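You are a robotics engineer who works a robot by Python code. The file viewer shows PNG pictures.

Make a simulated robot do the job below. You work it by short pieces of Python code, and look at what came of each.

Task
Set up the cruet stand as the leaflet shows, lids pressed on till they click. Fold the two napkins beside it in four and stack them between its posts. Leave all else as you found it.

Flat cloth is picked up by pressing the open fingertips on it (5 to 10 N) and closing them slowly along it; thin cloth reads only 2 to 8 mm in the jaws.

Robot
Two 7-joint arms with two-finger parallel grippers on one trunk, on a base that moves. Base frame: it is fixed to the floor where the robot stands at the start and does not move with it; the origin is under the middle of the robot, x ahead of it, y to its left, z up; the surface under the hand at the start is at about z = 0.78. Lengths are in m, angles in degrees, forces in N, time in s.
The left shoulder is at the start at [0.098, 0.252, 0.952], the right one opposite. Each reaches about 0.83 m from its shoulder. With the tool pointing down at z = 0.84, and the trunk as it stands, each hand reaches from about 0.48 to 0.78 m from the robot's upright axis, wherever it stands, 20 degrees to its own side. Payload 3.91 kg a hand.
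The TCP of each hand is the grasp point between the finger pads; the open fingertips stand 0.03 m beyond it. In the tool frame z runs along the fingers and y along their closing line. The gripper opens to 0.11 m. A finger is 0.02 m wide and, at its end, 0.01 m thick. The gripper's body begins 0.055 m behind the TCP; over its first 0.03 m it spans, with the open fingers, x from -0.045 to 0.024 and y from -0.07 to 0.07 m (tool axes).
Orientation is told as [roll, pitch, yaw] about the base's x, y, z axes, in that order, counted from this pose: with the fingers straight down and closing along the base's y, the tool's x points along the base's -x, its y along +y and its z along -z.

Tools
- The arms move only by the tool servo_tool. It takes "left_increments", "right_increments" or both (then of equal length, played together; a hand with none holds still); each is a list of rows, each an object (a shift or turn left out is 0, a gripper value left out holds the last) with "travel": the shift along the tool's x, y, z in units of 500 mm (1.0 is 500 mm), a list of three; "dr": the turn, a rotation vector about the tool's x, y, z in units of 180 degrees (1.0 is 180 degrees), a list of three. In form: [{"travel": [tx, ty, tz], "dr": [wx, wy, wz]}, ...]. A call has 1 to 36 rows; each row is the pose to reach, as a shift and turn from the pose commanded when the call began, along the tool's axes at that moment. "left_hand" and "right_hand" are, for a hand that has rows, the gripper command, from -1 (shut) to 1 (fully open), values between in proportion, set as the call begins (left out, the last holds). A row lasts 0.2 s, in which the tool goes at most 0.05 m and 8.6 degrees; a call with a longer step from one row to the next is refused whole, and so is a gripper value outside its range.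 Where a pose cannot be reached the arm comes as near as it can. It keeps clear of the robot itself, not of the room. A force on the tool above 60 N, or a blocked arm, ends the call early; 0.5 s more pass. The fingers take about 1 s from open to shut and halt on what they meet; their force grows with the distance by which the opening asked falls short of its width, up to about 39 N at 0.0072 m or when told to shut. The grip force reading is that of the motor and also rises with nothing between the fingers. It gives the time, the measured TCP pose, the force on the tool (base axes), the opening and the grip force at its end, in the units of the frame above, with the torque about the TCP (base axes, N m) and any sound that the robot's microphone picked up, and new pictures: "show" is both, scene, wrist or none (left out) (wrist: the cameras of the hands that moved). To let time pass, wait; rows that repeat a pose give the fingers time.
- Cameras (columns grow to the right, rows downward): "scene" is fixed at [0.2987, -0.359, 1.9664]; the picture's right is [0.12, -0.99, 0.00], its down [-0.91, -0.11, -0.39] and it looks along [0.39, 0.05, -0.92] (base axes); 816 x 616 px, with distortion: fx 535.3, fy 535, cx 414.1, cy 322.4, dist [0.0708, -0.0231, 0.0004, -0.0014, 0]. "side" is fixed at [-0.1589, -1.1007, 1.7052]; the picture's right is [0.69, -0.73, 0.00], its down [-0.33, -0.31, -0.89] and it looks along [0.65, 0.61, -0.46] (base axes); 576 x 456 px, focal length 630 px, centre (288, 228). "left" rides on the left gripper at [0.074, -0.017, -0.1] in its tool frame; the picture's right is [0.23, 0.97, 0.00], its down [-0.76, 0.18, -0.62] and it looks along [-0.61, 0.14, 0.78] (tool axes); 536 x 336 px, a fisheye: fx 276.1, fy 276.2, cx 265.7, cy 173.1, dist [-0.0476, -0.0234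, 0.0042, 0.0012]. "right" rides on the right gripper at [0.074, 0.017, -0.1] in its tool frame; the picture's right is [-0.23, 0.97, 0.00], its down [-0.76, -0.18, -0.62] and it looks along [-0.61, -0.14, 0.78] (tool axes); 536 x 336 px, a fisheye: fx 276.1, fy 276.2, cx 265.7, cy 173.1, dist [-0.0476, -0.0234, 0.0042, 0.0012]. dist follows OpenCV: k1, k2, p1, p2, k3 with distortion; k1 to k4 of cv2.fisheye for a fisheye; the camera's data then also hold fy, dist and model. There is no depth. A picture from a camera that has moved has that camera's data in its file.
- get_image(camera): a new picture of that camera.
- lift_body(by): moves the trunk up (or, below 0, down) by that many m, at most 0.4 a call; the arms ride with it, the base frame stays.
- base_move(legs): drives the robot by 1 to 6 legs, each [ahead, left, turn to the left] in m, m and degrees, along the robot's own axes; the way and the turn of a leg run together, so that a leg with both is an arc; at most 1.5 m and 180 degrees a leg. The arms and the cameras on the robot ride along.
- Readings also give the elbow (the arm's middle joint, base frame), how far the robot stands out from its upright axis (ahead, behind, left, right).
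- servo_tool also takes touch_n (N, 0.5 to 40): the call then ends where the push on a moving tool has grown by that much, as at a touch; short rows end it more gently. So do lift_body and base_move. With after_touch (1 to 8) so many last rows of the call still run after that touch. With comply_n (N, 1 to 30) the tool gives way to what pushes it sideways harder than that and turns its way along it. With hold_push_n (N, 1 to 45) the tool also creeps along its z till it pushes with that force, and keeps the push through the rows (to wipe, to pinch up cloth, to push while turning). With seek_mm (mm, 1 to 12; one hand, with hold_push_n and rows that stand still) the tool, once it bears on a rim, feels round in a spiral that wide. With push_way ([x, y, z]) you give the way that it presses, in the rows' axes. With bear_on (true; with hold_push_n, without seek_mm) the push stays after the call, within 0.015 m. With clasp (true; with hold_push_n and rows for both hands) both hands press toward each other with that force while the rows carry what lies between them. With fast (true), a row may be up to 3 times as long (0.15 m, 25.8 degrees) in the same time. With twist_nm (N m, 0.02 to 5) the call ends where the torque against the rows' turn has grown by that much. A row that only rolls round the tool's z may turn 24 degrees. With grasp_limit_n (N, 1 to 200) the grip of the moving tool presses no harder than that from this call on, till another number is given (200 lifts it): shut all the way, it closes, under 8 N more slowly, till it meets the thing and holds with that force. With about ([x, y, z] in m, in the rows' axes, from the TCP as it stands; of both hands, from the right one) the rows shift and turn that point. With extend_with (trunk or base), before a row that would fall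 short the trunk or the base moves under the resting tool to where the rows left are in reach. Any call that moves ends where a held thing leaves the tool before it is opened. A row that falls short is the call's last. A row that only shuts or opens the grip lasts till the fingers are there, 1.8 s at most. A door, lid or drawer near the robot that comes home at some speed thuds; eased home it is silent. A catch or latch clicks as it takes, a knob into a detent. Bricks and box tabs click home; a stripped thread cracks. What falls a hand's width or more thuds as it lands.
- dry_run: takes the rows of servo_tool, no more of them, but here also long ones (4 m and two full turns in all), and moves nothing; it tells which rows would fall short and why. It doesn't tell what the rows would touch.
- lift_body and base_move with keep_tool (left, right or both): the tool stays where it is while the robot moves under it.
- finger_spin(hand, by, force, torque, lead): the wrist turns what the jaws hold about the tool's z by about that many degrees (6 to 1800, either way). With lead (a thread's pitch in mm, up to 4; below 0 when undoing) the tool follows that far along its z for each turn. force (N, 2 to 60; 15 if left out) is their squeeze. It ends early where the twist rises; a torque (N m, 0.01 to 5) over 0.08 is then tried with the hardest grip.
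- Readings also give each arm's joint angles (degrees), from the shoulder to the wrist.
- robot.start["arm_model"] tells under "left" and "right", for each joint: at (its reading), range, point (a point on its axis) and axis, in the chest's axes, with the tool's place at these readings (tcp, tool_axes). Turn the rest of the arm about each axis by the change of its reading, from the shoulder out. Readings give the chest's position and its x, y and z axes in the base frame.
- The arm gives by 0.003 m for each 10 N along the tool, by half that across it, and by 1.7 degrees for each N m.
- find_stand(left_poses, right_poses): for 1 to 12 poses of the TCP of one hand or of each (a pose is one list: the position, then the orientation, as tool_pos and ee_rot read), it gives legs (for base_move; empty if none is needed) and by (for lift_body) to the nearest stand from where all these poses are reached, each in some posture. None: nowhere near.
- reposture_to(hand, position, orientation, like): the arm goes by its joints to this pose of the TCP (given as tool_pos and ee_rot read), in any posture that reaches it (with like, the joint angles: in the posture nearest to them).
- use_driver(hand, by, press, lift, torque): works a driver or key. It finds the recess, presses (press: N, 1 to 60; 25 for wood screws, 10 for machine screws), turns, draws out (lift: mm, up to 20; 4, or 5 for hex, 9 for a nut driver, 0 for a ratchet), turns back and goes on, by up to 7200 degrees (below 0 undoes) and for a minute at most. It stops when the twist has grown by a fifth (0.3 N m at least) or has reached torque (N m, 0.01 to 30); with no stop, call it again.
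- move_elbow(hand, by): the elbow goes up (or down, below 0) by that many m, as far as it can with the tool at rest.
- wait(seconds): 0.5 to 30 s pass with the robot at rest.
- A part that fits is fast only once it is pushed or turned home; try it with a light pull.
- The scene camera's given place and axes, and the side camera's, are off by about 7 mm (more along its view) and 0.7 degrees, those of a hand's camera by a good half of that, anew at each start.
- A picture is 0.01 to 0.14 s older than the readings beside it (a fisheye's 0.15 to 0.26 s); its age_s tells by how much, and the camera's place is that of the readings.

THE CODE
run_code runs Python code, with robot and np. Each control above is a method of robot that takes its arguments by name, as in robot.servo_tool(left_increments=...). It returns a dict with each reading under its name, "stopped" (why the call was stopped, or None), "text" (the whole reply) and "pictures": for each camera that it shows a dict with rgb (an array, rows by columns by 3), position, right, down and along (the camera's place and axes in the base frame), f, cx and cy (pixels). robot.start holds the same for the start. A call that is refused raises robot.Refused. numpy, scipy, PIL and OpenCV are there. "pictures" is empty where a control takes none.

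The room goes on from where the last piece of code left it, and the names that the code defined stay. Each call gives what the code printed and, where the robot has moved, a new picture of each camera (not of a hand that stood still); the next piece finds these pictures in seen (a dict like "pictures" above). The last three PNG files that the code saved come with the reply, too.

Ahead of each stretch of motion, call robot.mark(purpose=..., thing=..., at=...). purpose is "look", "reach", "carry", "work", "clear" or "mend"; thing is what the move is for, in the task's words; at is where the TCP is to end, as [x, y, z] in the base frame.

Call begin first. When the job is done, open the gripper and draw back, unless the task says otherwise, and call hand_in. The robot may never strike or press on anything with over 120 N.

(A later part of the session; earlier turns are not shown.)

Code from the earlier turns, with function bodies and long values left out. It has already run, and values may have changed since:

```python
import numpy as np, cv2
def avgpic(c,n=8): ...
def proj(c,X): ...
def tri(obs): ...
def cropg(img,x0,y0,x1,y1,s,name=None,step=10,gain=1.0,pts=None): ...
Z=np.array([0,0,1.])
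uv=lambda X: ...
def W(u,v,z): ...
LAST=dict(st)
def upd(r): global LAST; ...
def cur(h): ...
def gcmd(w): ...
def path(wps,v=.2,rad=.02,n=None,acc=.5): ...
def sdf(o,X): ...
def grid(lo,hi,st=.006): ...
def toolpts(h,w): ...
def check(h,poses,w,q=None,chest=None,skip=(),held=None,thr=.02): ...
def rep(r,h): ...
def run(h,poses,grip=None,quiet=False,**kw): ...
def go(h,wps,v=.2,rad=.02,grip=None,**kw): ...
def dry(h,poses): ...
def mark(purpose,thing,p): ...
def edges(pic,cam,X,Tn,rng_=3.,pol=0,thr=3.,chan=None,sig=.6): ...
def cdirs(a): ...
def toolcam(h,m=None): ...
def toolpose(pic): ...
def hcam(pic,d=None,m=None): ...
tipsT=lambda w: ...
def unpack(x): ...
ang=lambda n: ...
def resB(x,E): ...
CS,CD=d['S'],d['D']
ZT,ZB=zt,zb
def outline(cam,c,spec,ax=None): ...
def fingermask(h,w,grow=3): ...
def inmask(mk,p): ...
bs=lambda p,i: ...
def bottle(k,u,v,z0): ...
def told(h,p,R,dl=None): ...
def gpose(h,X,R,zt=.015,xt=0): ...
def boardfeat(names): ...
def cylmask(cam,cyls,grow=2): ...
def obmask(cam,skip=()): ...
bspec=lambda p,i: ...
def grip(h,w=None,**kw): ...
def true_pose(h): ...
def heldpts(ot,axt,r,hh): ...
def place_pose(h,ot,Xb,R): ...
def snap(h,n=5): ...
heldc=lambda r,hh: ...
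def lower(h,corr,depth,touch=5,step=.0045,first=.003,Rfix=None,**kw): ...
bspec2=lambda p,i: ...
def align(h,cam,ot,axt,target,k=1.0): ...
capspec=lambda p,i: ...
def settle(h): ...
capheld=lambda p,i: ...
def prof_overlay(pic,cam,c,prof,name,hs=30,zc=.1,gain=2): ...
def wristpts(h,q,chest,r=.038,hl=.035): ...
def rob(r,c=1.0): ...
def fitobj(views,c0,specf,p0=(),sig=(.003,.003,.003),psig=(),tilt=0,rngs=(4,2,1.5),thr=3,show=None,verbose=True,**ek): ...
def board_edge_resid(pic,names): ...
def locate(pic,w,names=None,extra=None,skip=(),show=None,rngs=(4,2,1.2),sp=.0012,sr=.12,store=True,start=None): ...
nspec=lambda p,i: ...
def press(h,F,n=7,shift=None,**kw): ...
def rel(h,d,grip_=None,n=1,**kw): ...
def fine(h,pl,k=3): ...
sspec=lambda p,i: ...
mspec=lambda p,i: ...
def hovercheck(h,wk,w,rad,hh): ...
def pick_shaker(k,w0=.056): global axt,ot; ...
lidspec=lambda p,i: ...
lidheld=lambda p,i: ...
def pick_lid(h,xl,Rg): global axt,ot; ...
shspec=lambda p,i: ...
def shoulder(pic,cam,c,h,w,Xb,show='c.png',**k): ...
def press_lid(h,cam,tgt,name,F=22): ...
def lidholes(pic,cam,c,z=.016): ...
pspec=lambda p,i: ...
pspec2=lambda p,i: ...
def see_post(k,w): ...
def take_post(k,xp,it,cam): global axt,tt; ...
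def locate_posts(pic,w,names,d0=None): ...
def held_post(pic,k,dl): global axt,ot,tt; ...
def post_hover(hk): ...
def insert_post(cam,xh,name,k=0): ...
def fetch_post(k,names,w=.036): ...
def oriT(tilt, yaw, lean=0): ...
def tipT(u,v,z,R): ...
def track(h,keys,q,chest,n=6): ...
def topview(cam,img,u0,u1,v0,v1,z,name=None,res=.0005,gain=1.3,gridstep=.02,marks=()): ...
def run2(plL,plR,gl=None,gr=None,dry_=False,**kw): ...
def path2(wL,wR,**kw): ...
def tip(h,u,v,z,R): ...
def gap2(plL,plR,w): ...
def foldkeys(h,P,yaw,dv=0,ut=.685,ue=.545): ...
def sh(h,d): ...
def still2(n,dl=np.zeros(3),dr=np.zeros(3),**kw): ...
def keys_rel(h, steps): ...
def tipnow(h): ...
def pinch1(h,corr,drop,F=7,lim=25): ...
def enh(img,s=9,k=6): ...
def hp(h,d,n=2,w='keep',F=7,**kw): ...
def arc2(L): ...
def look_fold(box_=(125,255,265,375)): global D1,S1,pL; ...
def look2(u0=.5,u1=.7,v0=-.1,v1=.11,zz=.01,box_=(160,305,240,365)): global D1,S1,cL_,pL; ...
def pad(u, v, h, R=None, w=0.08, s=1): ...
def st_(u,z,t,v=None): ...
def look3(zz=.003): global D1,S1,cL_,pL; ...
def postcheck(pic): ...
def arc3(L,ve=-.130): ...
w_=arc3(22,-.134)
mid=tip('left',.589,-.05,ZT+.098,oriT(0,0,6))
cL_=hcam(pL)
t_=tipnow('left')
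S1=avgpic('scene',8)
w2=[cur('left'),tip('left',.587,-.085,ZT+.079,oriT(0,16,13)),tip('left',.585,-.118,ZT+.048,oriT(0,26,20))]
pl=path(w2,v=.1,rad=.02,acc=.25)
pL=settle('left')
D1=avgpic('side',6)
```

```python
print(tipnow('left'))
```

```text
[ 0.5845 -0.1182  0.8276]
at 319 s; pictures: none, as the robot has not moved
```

```python
pL=snap('left',8); cL_=hcam(pL)
cropg(pL['rgb'],60,0,460,300,3,'a.png',step=20,gain=1.4)
D1=avgpic('side',8); cropg(D1['rgb'],200,300,310,390,11,'b.png',step=10,gain=1.7)
S1=avgpic('scene',6); topview(CS,S1['rgb'],.46,.74,-.24,.04,ZT+.005,'c.png',res=.00035,gain=1.5)
print(LAST['left_width'],LAST['left_contact_force'])
```

```text
0.0026 [0.0, -0.1, 0.1]
at 319 s; pictures: a.png, b.png, c.png
```

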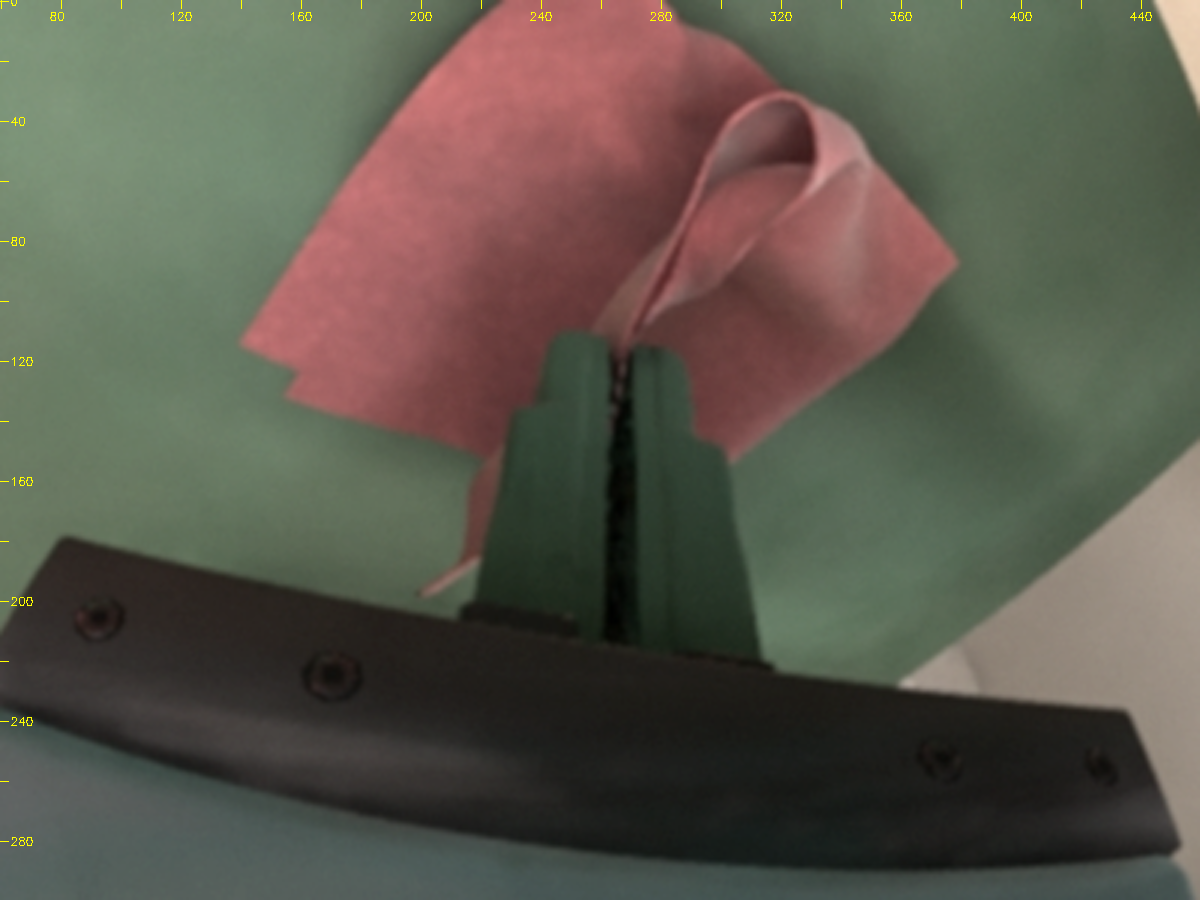

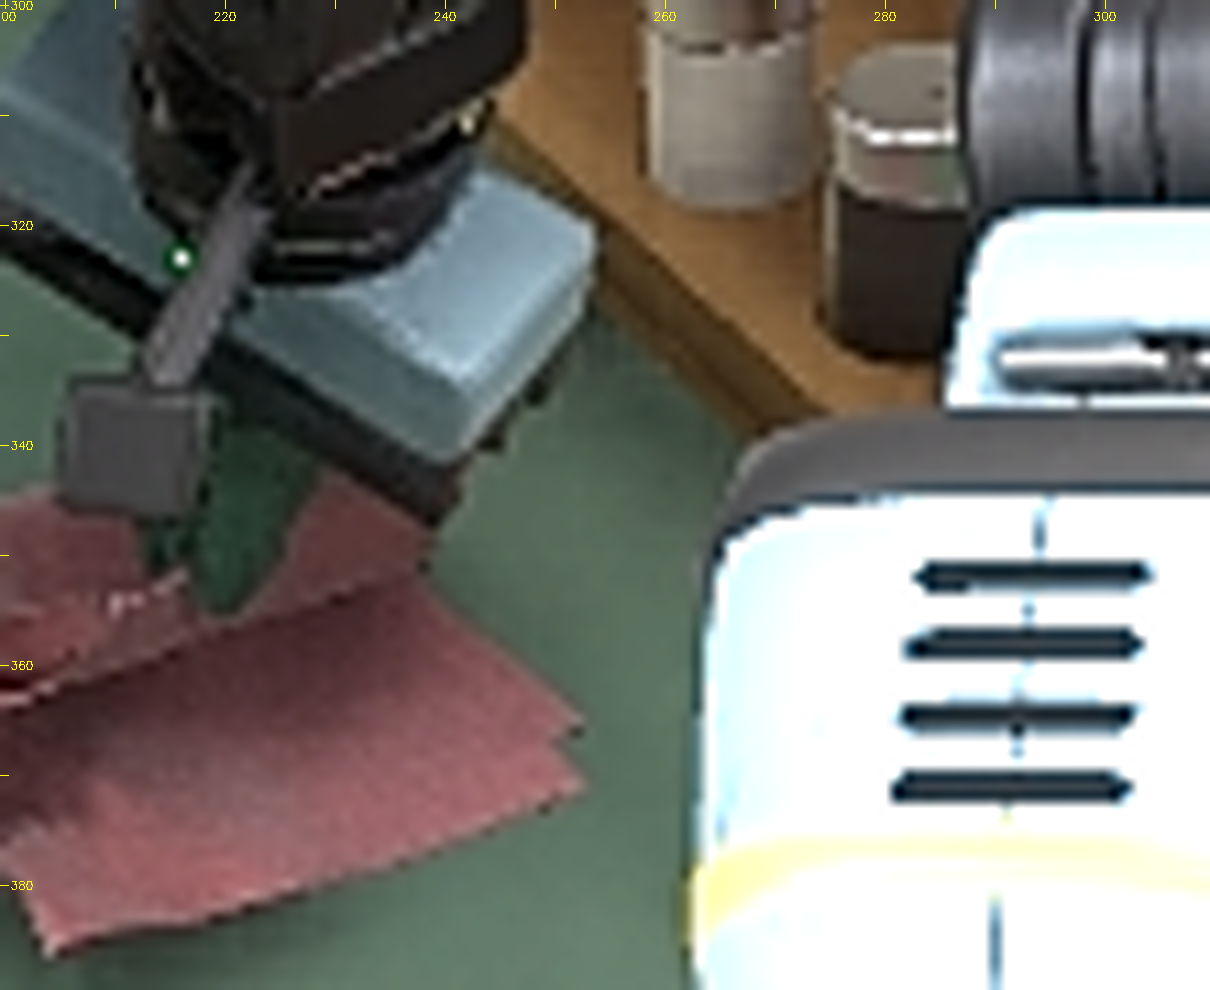

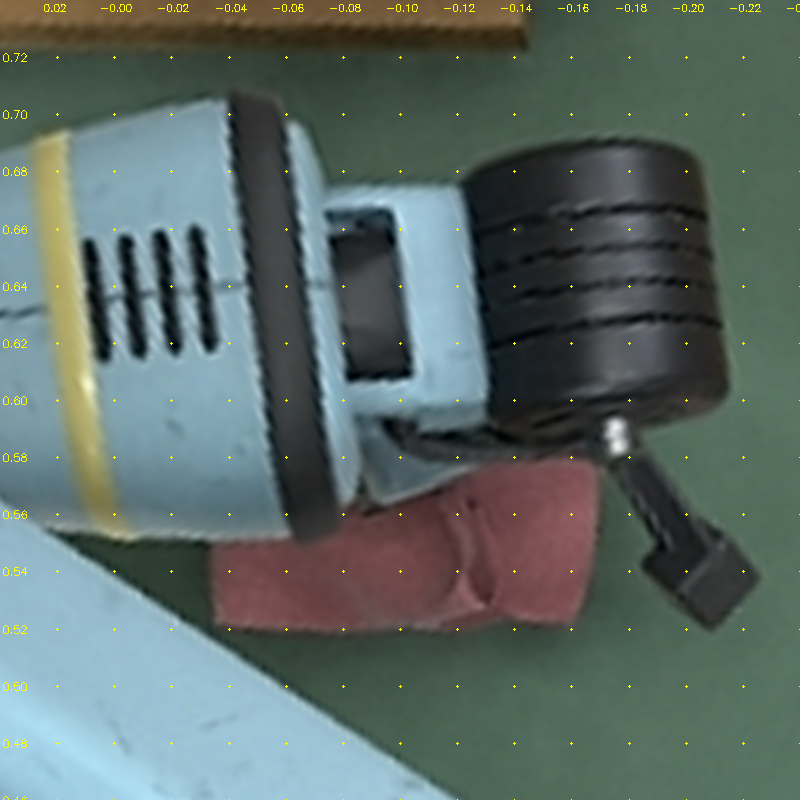

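```python
wps=[cur('left'),tip('left',.586,-.131,ZT+.034,oriT(0,20,21)),tip('left',.587,-.136,ZT+.02,oriT(0,5,22))]
P=path(wps,v=.08,rad=.01,acc=.3); check('left',P,.003)
mark('work','pink napkin',P[-1][0])
run('left',P)
upd(robot.wait(seconds=.5))
pL=snap('left',8); cL_=hcam(pL)
cropg(pL['rgb'],60,0,460,300,3,'a.png',step=20,gain=1.4)
D1=avgpic('side',8); cropg(D1['rgb'],165,310,275,400,11,'b.png',step=10,gain=1.7)
S1=avgpic('scene',6); topview(CS,S1['rgb'],.46,.74,-.24,.04,ZT+.005,'c.png',res=.00035,gain=1.5)
print(tipnow('left'))
```

```text
check n=10 ikerr 0.0001 q [ 144.   -6. -100.   79.  -75.  103.  -93.] | fing-table 0.015@9
left t 321.0 stop None uvz [ 0.5875 -0.1471  0.826 ] rpy [21.9 -2.1  4.3] F [-0.6 -0.2  0. ] Tq [ 0.03 -0.09  0.01] w 0.0026 g 18.3 q [144.1, -5.9, -100.1, 79.6, -75.4, 103.5, -92.7] el [0.519 0.081 1.037]
    {"left joints allow a turn about the tool's z of": [80.0, -180.0], 'stops so far': 1}
 settled by mm [-0.4 -0.2  0.1] deg 0.15
[ 0.5872 -0.1362  0.7982]
at 322 s; pictures: scene, left, side, a.png, b.png, c.png
```

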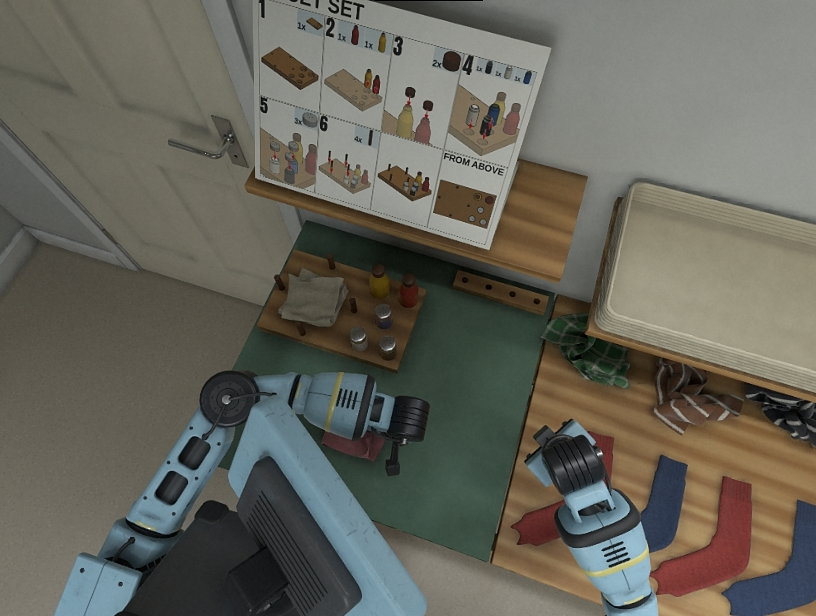

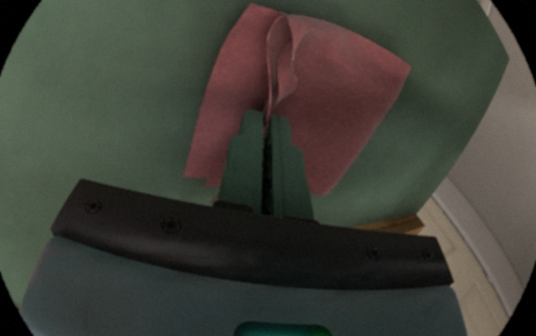

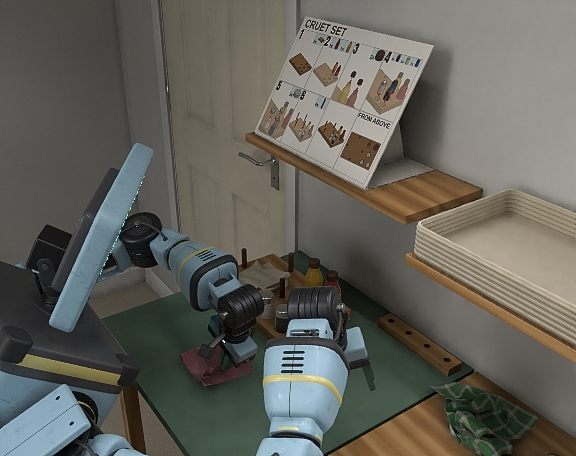

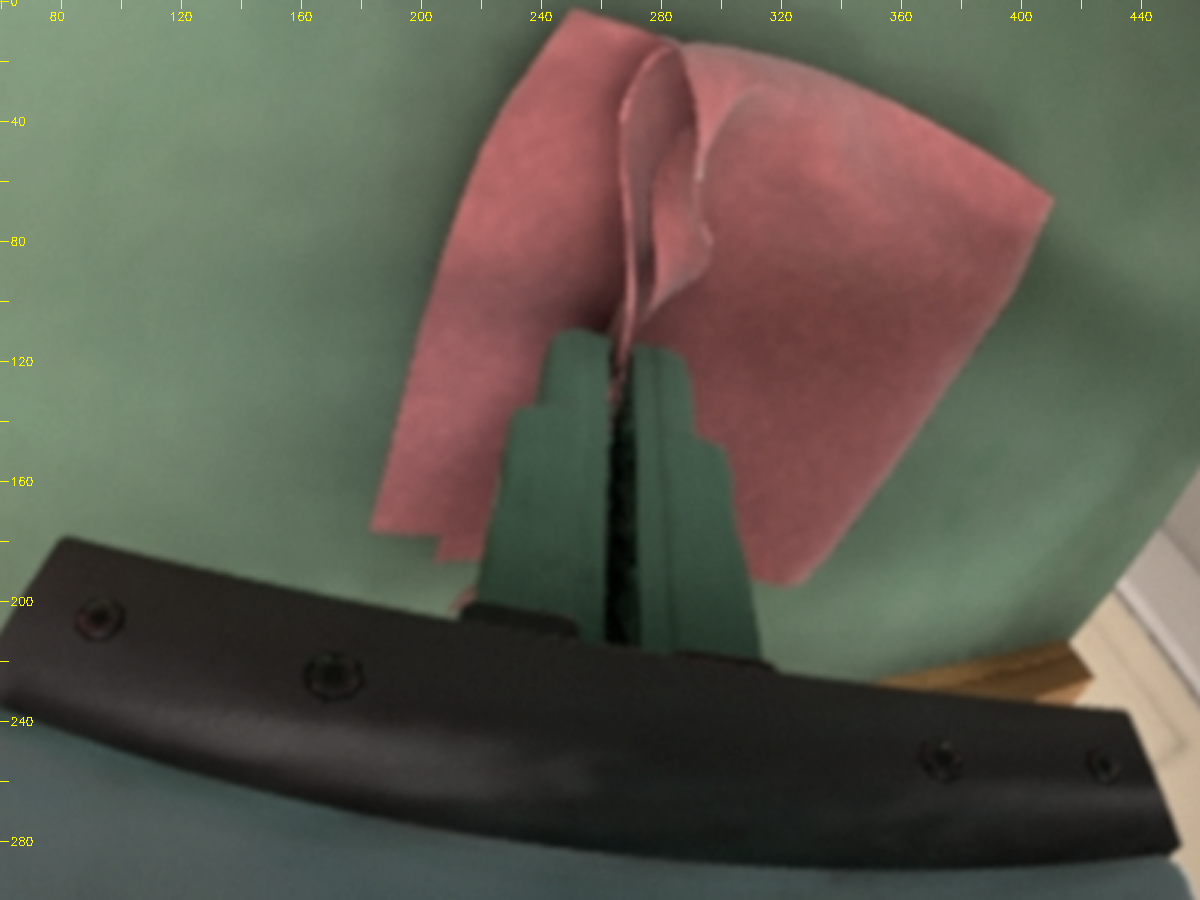

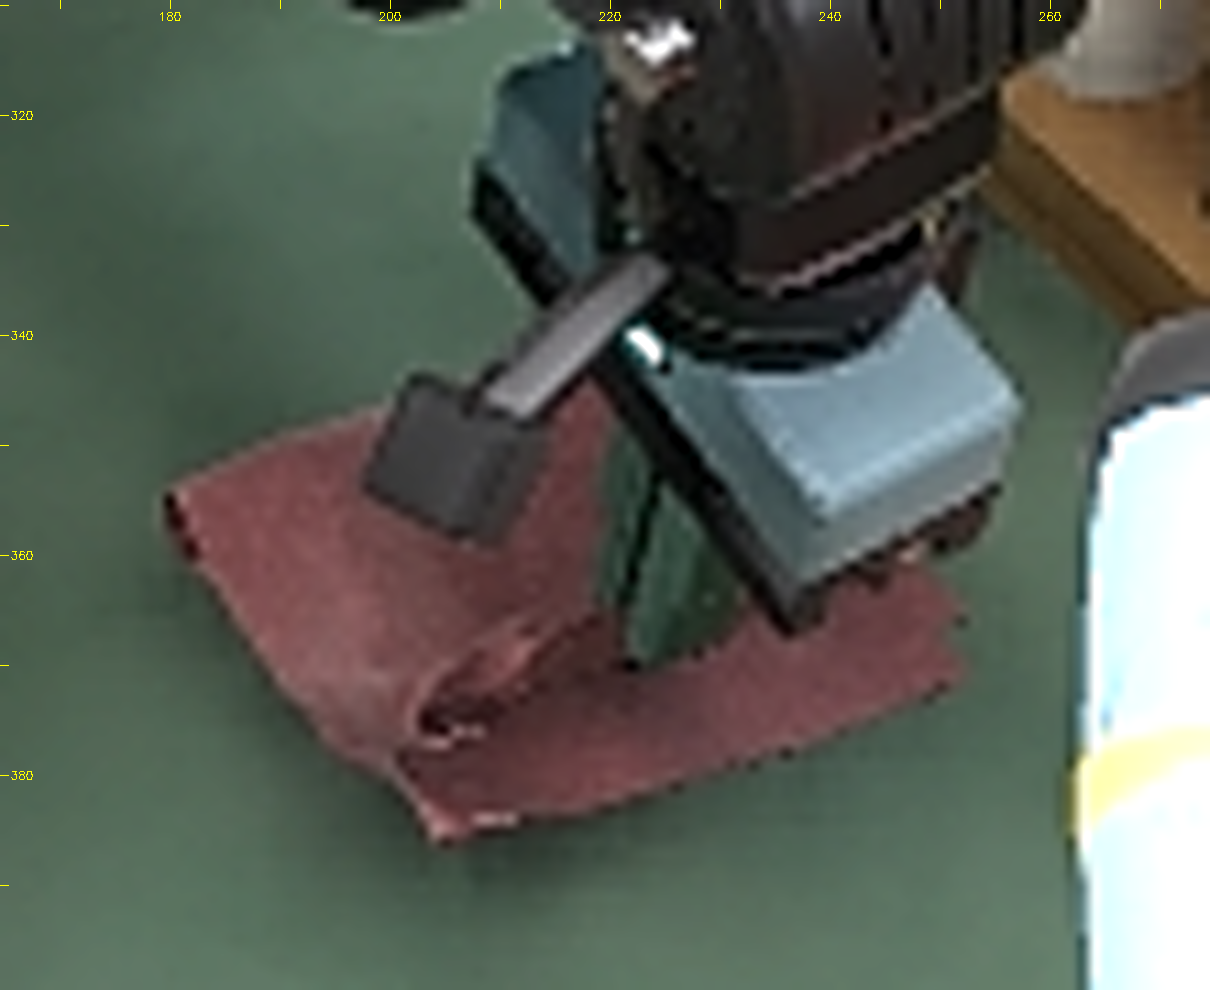

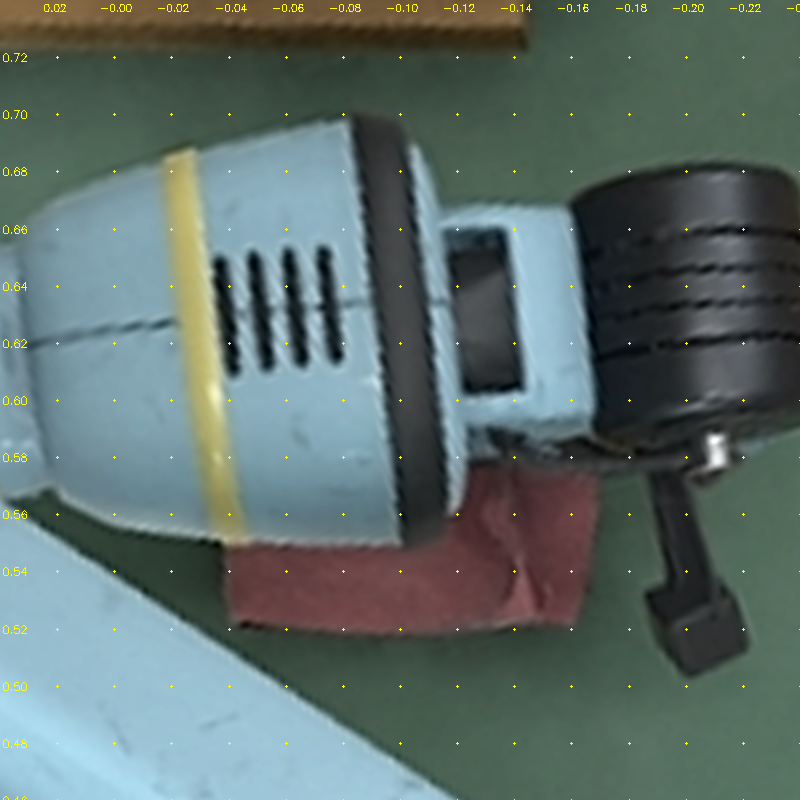

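```python
wps=[cur('left'),tip('left',.586,-.153,ZT+.021,oriT(0,2,10))]
P=path(wps,v=.06,rad=.01,acc=.3,n=4); check('left',P,.036)
mark('clear','pink napkin',P[-1][0])
run('left',P,gcmd(.036))
upd(robot.wait(seconds=.5))
pL=snap('left',8); cL_=hcam(pL)
cropg(pL['rgb'],60,0,460,300,3,'a.png',step=20,gain=1.4)
D1=avgpic('side',8); cropg(D1['rgb'],165,310,275,400,11,'b.png',step=10,gain=1.7)
S1=avgpic('scene',6); topview(cL_,pL['rgb'],.48,.70,-.22,.0,ZT+.012,'c.png',res=.00025,gain=1.5,gridstep=.01)
print(tipnow('left'))
```

```text
check n=4 ikerr 0.0000 q [143.  -1. -96.  85. -76.  96. -94.] | fing-table 0.009@0
left t 322.6 stop None uvz [ 0.586  -0.1578  0.8308] rpy [10.2 -0.3  1.8] F [ 0.  -0.2  0. ] Tq [0.01 0.01 0.02] w 0.0356 g 0.1 q [142.5, -0.7, -95.4, 84.6, -76.4, 96.1, -94.1] el [0.525 0.111 1.032]
    {"left joints allow a turn about the tool's z of": [80.0, -280.0], 'stops so far': 1}
[ 0.5857 -0.1526  0.8012]
at 323 s; pictures: scene, left, side, a.png, b.png, c.png
```

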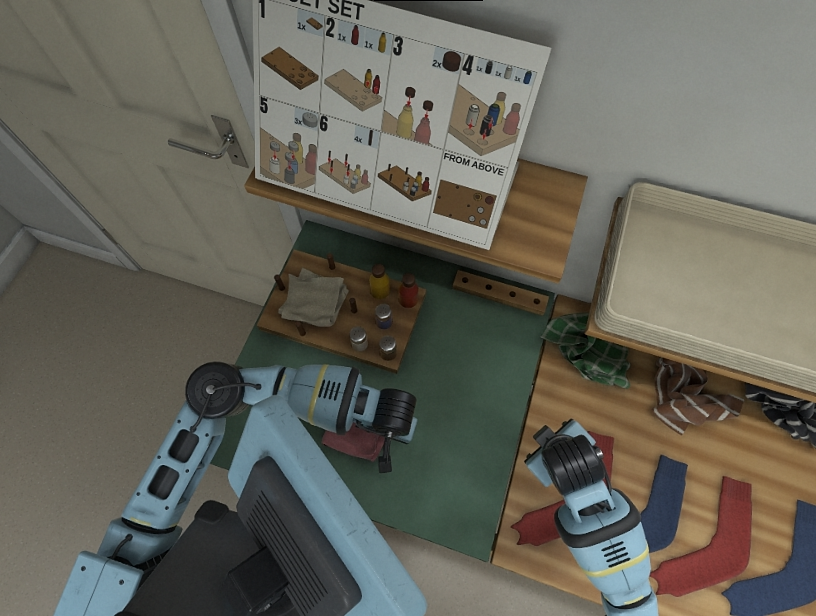

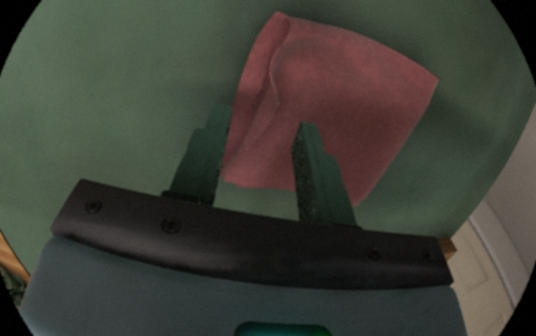

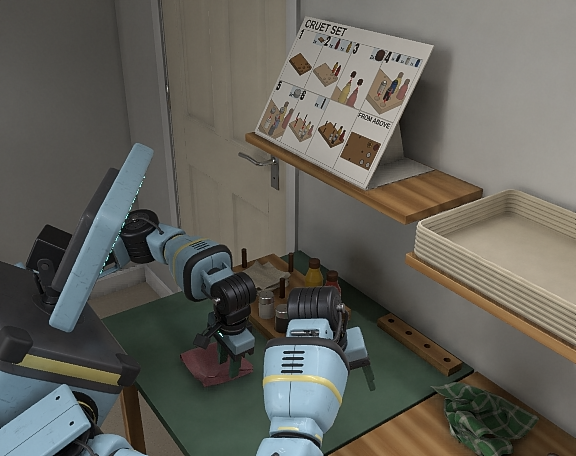

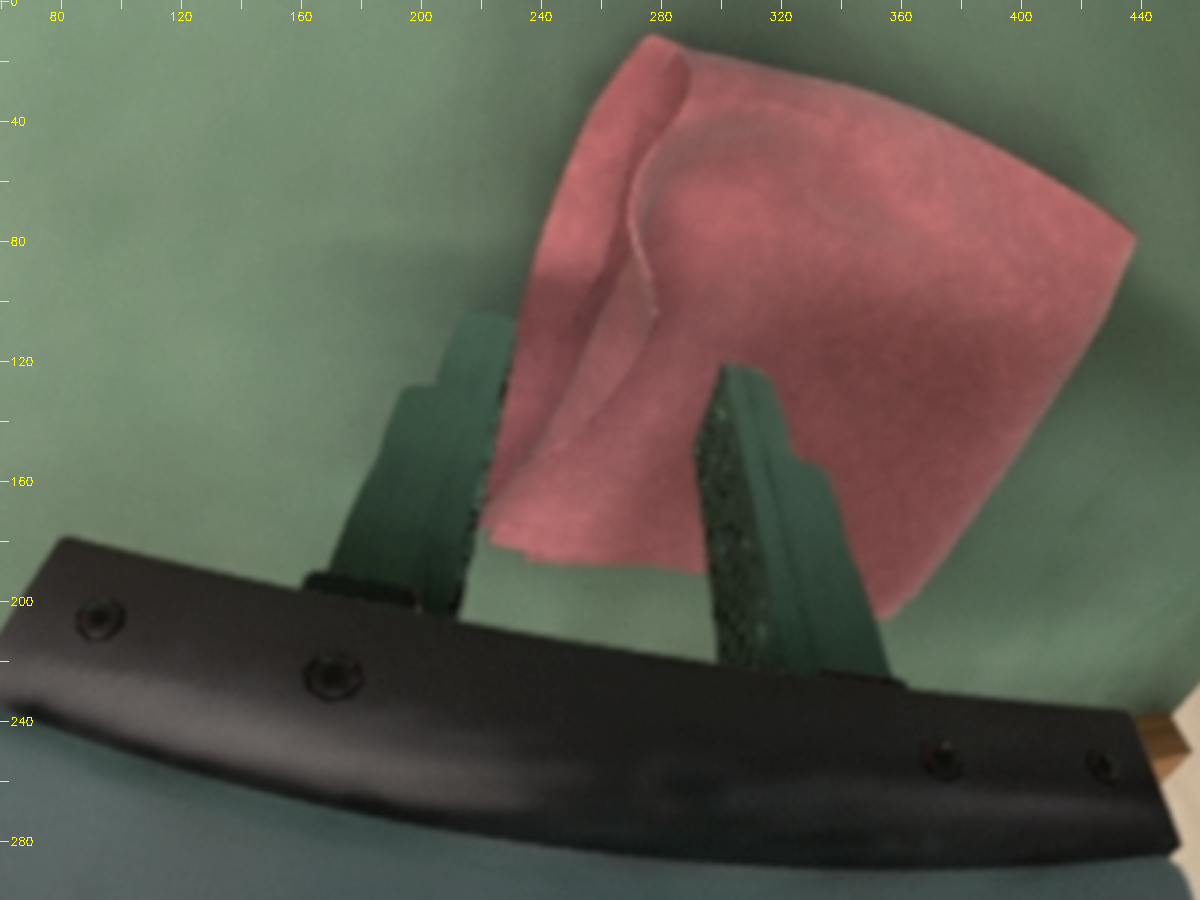

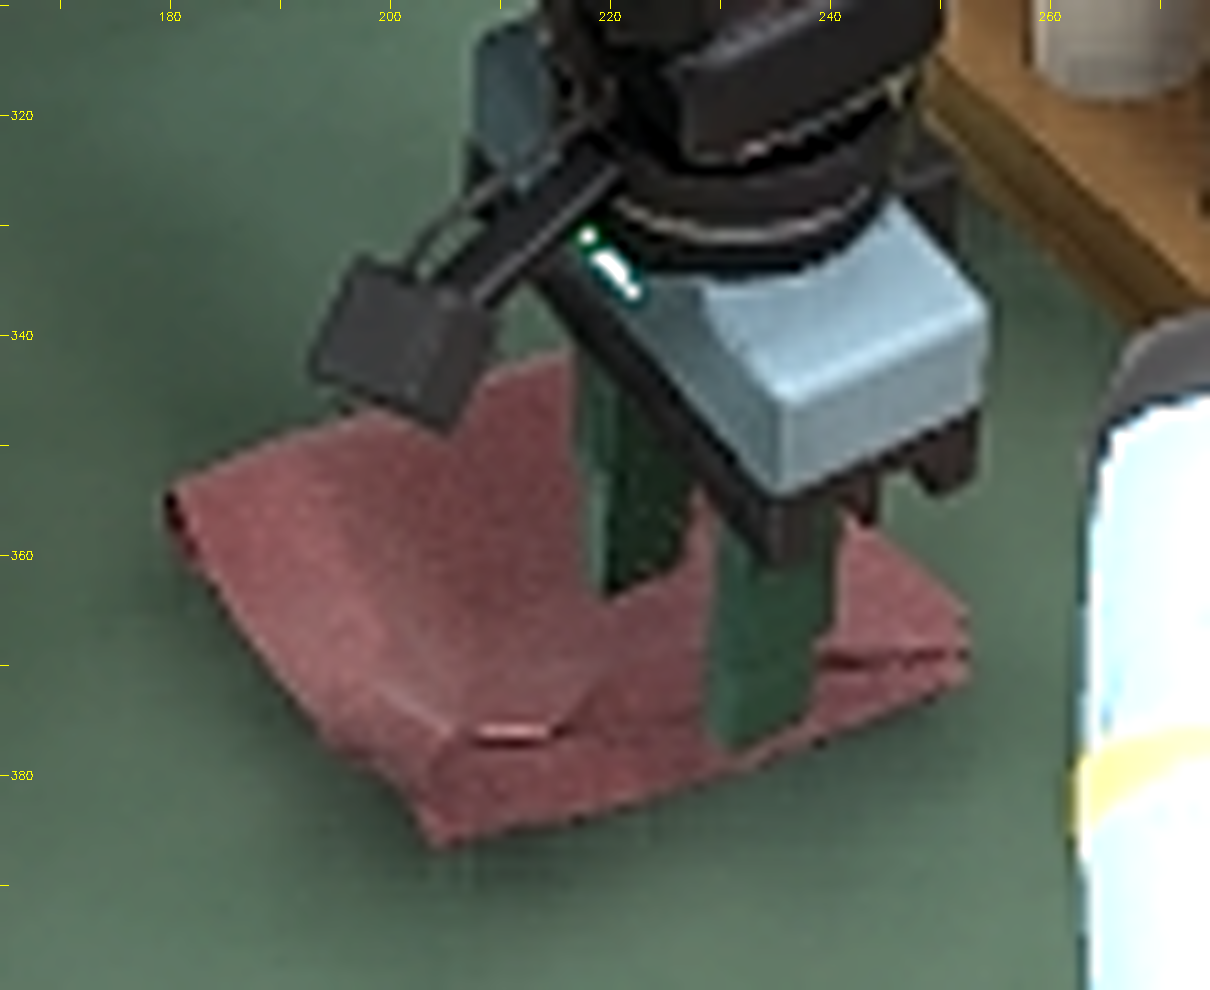

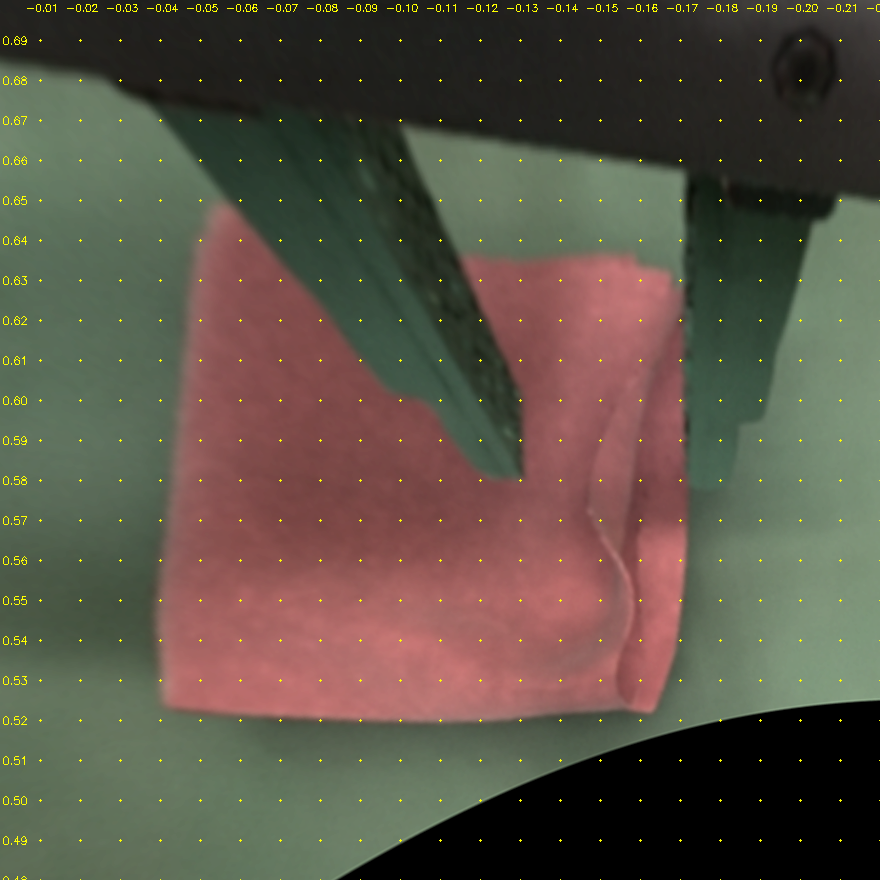

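```python
Rg=oriT(0,-4); Yg=Rg[:,1].copy(); Yg[2]=0; Yg/=np.linalg.norm(Yg)
ug,vg=.585,-.0455
wps=[cur('left'),tip('left',.586,-.150,ZT+.042,oriT(0,1,8)),tip('left',ug,vg,ZT+.042,Rg),tip('left',ug,vg,ZT+.006,Rg)]
P=path(wps,v=.14,rad=.022,acc=.4); check('left',P,.036)
mark('reach','pink napkin',P[-1][0])
run('left',P,gcmd(.031))
upd(robot.wait(seconds=.5))
pL=snap('left',8); cL_=hcam(pL)
cropg(pL['rgb'],60,0,460,300,3,'a.png',step=20,gain=1.4)
D1=avgpic('side',8); cropg(D1['rgb'],165,310,275,400,11,'b.png',step=10,gain=1.7)
topview(cL_,pL['rgb'],.48,.70,-.20,.02,ZT+.006,'c.png',res=.00025,gain=1.5,gridstep=.01)
print(tipnow('left'))
```

```text
check n=8 ikerr 0.0001 q [ 139.   24.  -93.  107.  -80.   88. -102.] | fing-table 0.006@7
left t 325.1 stop None uvz [ 0.5857 -0.0455  0.8141] rpy [-0.1  0.2 -4.1] F [ 0.  -0.7  0.1] Tq [0.09 0.01 0.02] w 0.0314 g 0.1 q [138.4, 24.3, -93.3, 106.4, -80.6, 88.2, -102.4] el [0.512 0.254 1.009]
    {"left joints allow a turn about the tool's z of": [70.0, -290.0], 'stops so far': 1}
[ 0.5854 -0.0457  0.7844]
at 326 s; pictures: scene, left, side, a.png, b.png, c.png
```

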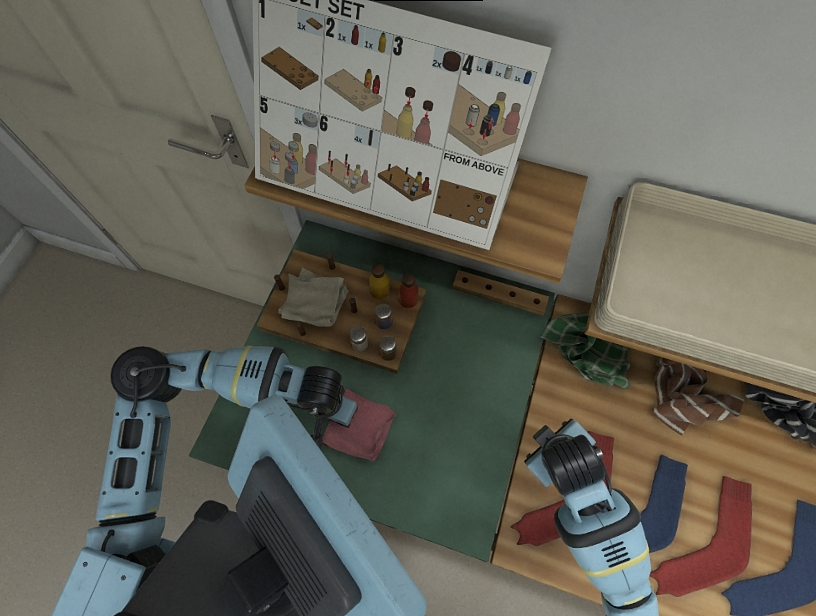

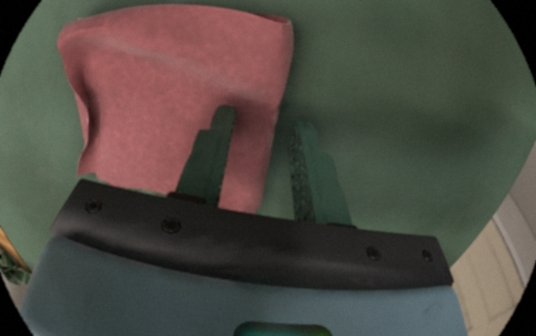

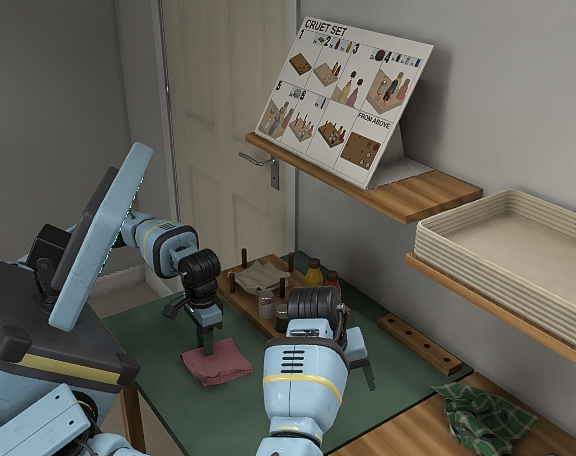

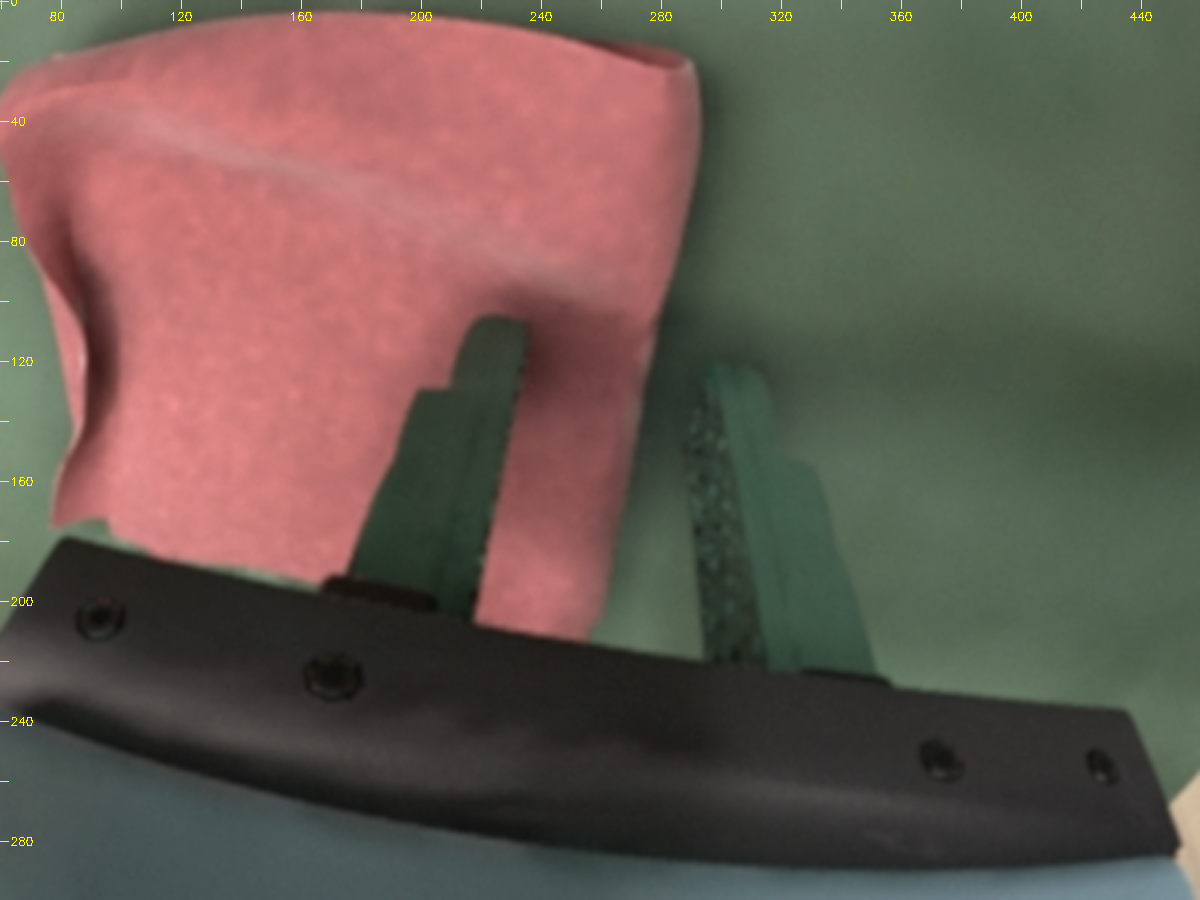

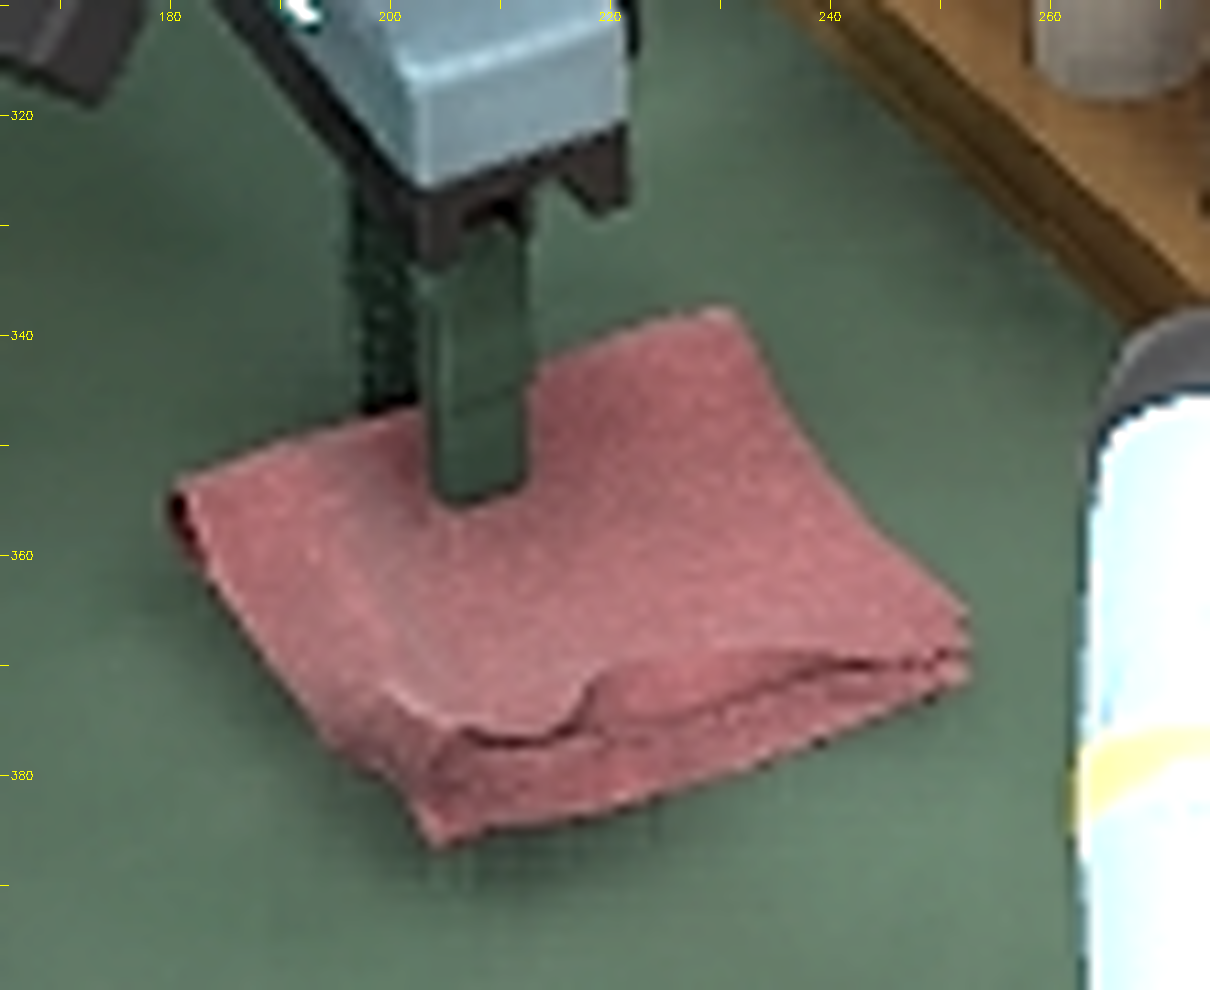

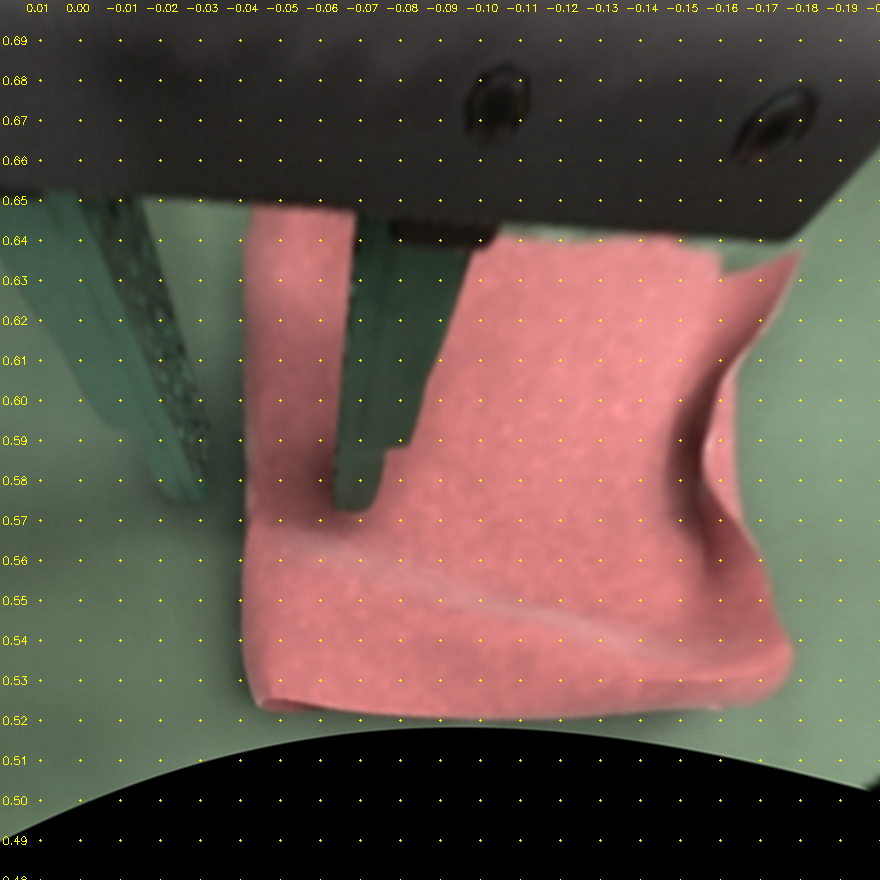

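```python
mark('reach','pink napkin',cur('left')[0]-.0135*Yg-.004*Z)
hp('left',0*Yg,4); hp('left',-.007*Yg,2,.017); hp('left',-.0065*Yg,3,None)
pL=snap('left',8); cL_=hcam(pL)
cropg(pL['rgb'],60,0,460,300,3,'a.png',step=20,gain=1.4)
D1=avgpic('side',8); cropg(D1['rgb'],165,310,275,400,11,'b.png',step=10,gain=1.7)
S1=avgpic('scene',6); topview(CS,S1['rgb'],.70,.96,-.04,.22,ZB+.01,'c.png',res=.0003,gain=1.7)
print(tipnow('left'))
```

```text
left t 326.6 stop None uvz [ 0.5856 -0.046   0.8108] rpy [-0.2  0.1 -4.1] F [-0.4  1.3  8.4] Tq [-0.07  0.02  0.01] w 0.0314 g 0.1 q [138.0, 24.3, -93.4, 106.6, -81.2, 87.9, -102.4] el [0.512 0.254 1.006]
    {'left_mean force': [0.04, 0.34, 4.4], 'right_mean force': [-0.29, -0.27, -0.09], "left joints allow a turn about the tool's z of": [70.0, -290.0], 'stops so far': 1}
left t 327.2 stop None uvz [ 0.5851 -0.0514  0.811 ] rpy [-0.1  0.1 -4.1] F [-0.2  3.4  7.4] Tq [ 0.   -0.01  0.02] w 0.0172 g 0.1 q [137.9, 23.3, -93.3, 106.0, -81.2, 88.0, -101.9] el [0.515 0.248 1.007]
    {"left joints allow a turn about the tool's z of": [70.0, -290.0], 'stops so far': 1}
left t 328.0 stop None uvz [ 0.5848 -0.0573  0.811 ] rpy [ 0.1  0.  -4. ] F [0.3 4.8 7.1] Tq [0.08 0.05 0.02] w 0.004 g 15.5 q [137.9, 22.3, -93.3, 105.5, -81.2, 88.1, -101.3] el [0.517 0.243 1.007]
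    {'left_mean force': [0.8, 4.38, 6.83], 'right_mean force': [-0.26, -0.08, -0.13], "left joints allow a turn about the tool's z of": [70.0, -280.0], 'stops so far': 1}
[ 0.5845 -0.0572  0.7812]
at 328 s; pictures: scene, left, side, a.png, b.png, c.png
```

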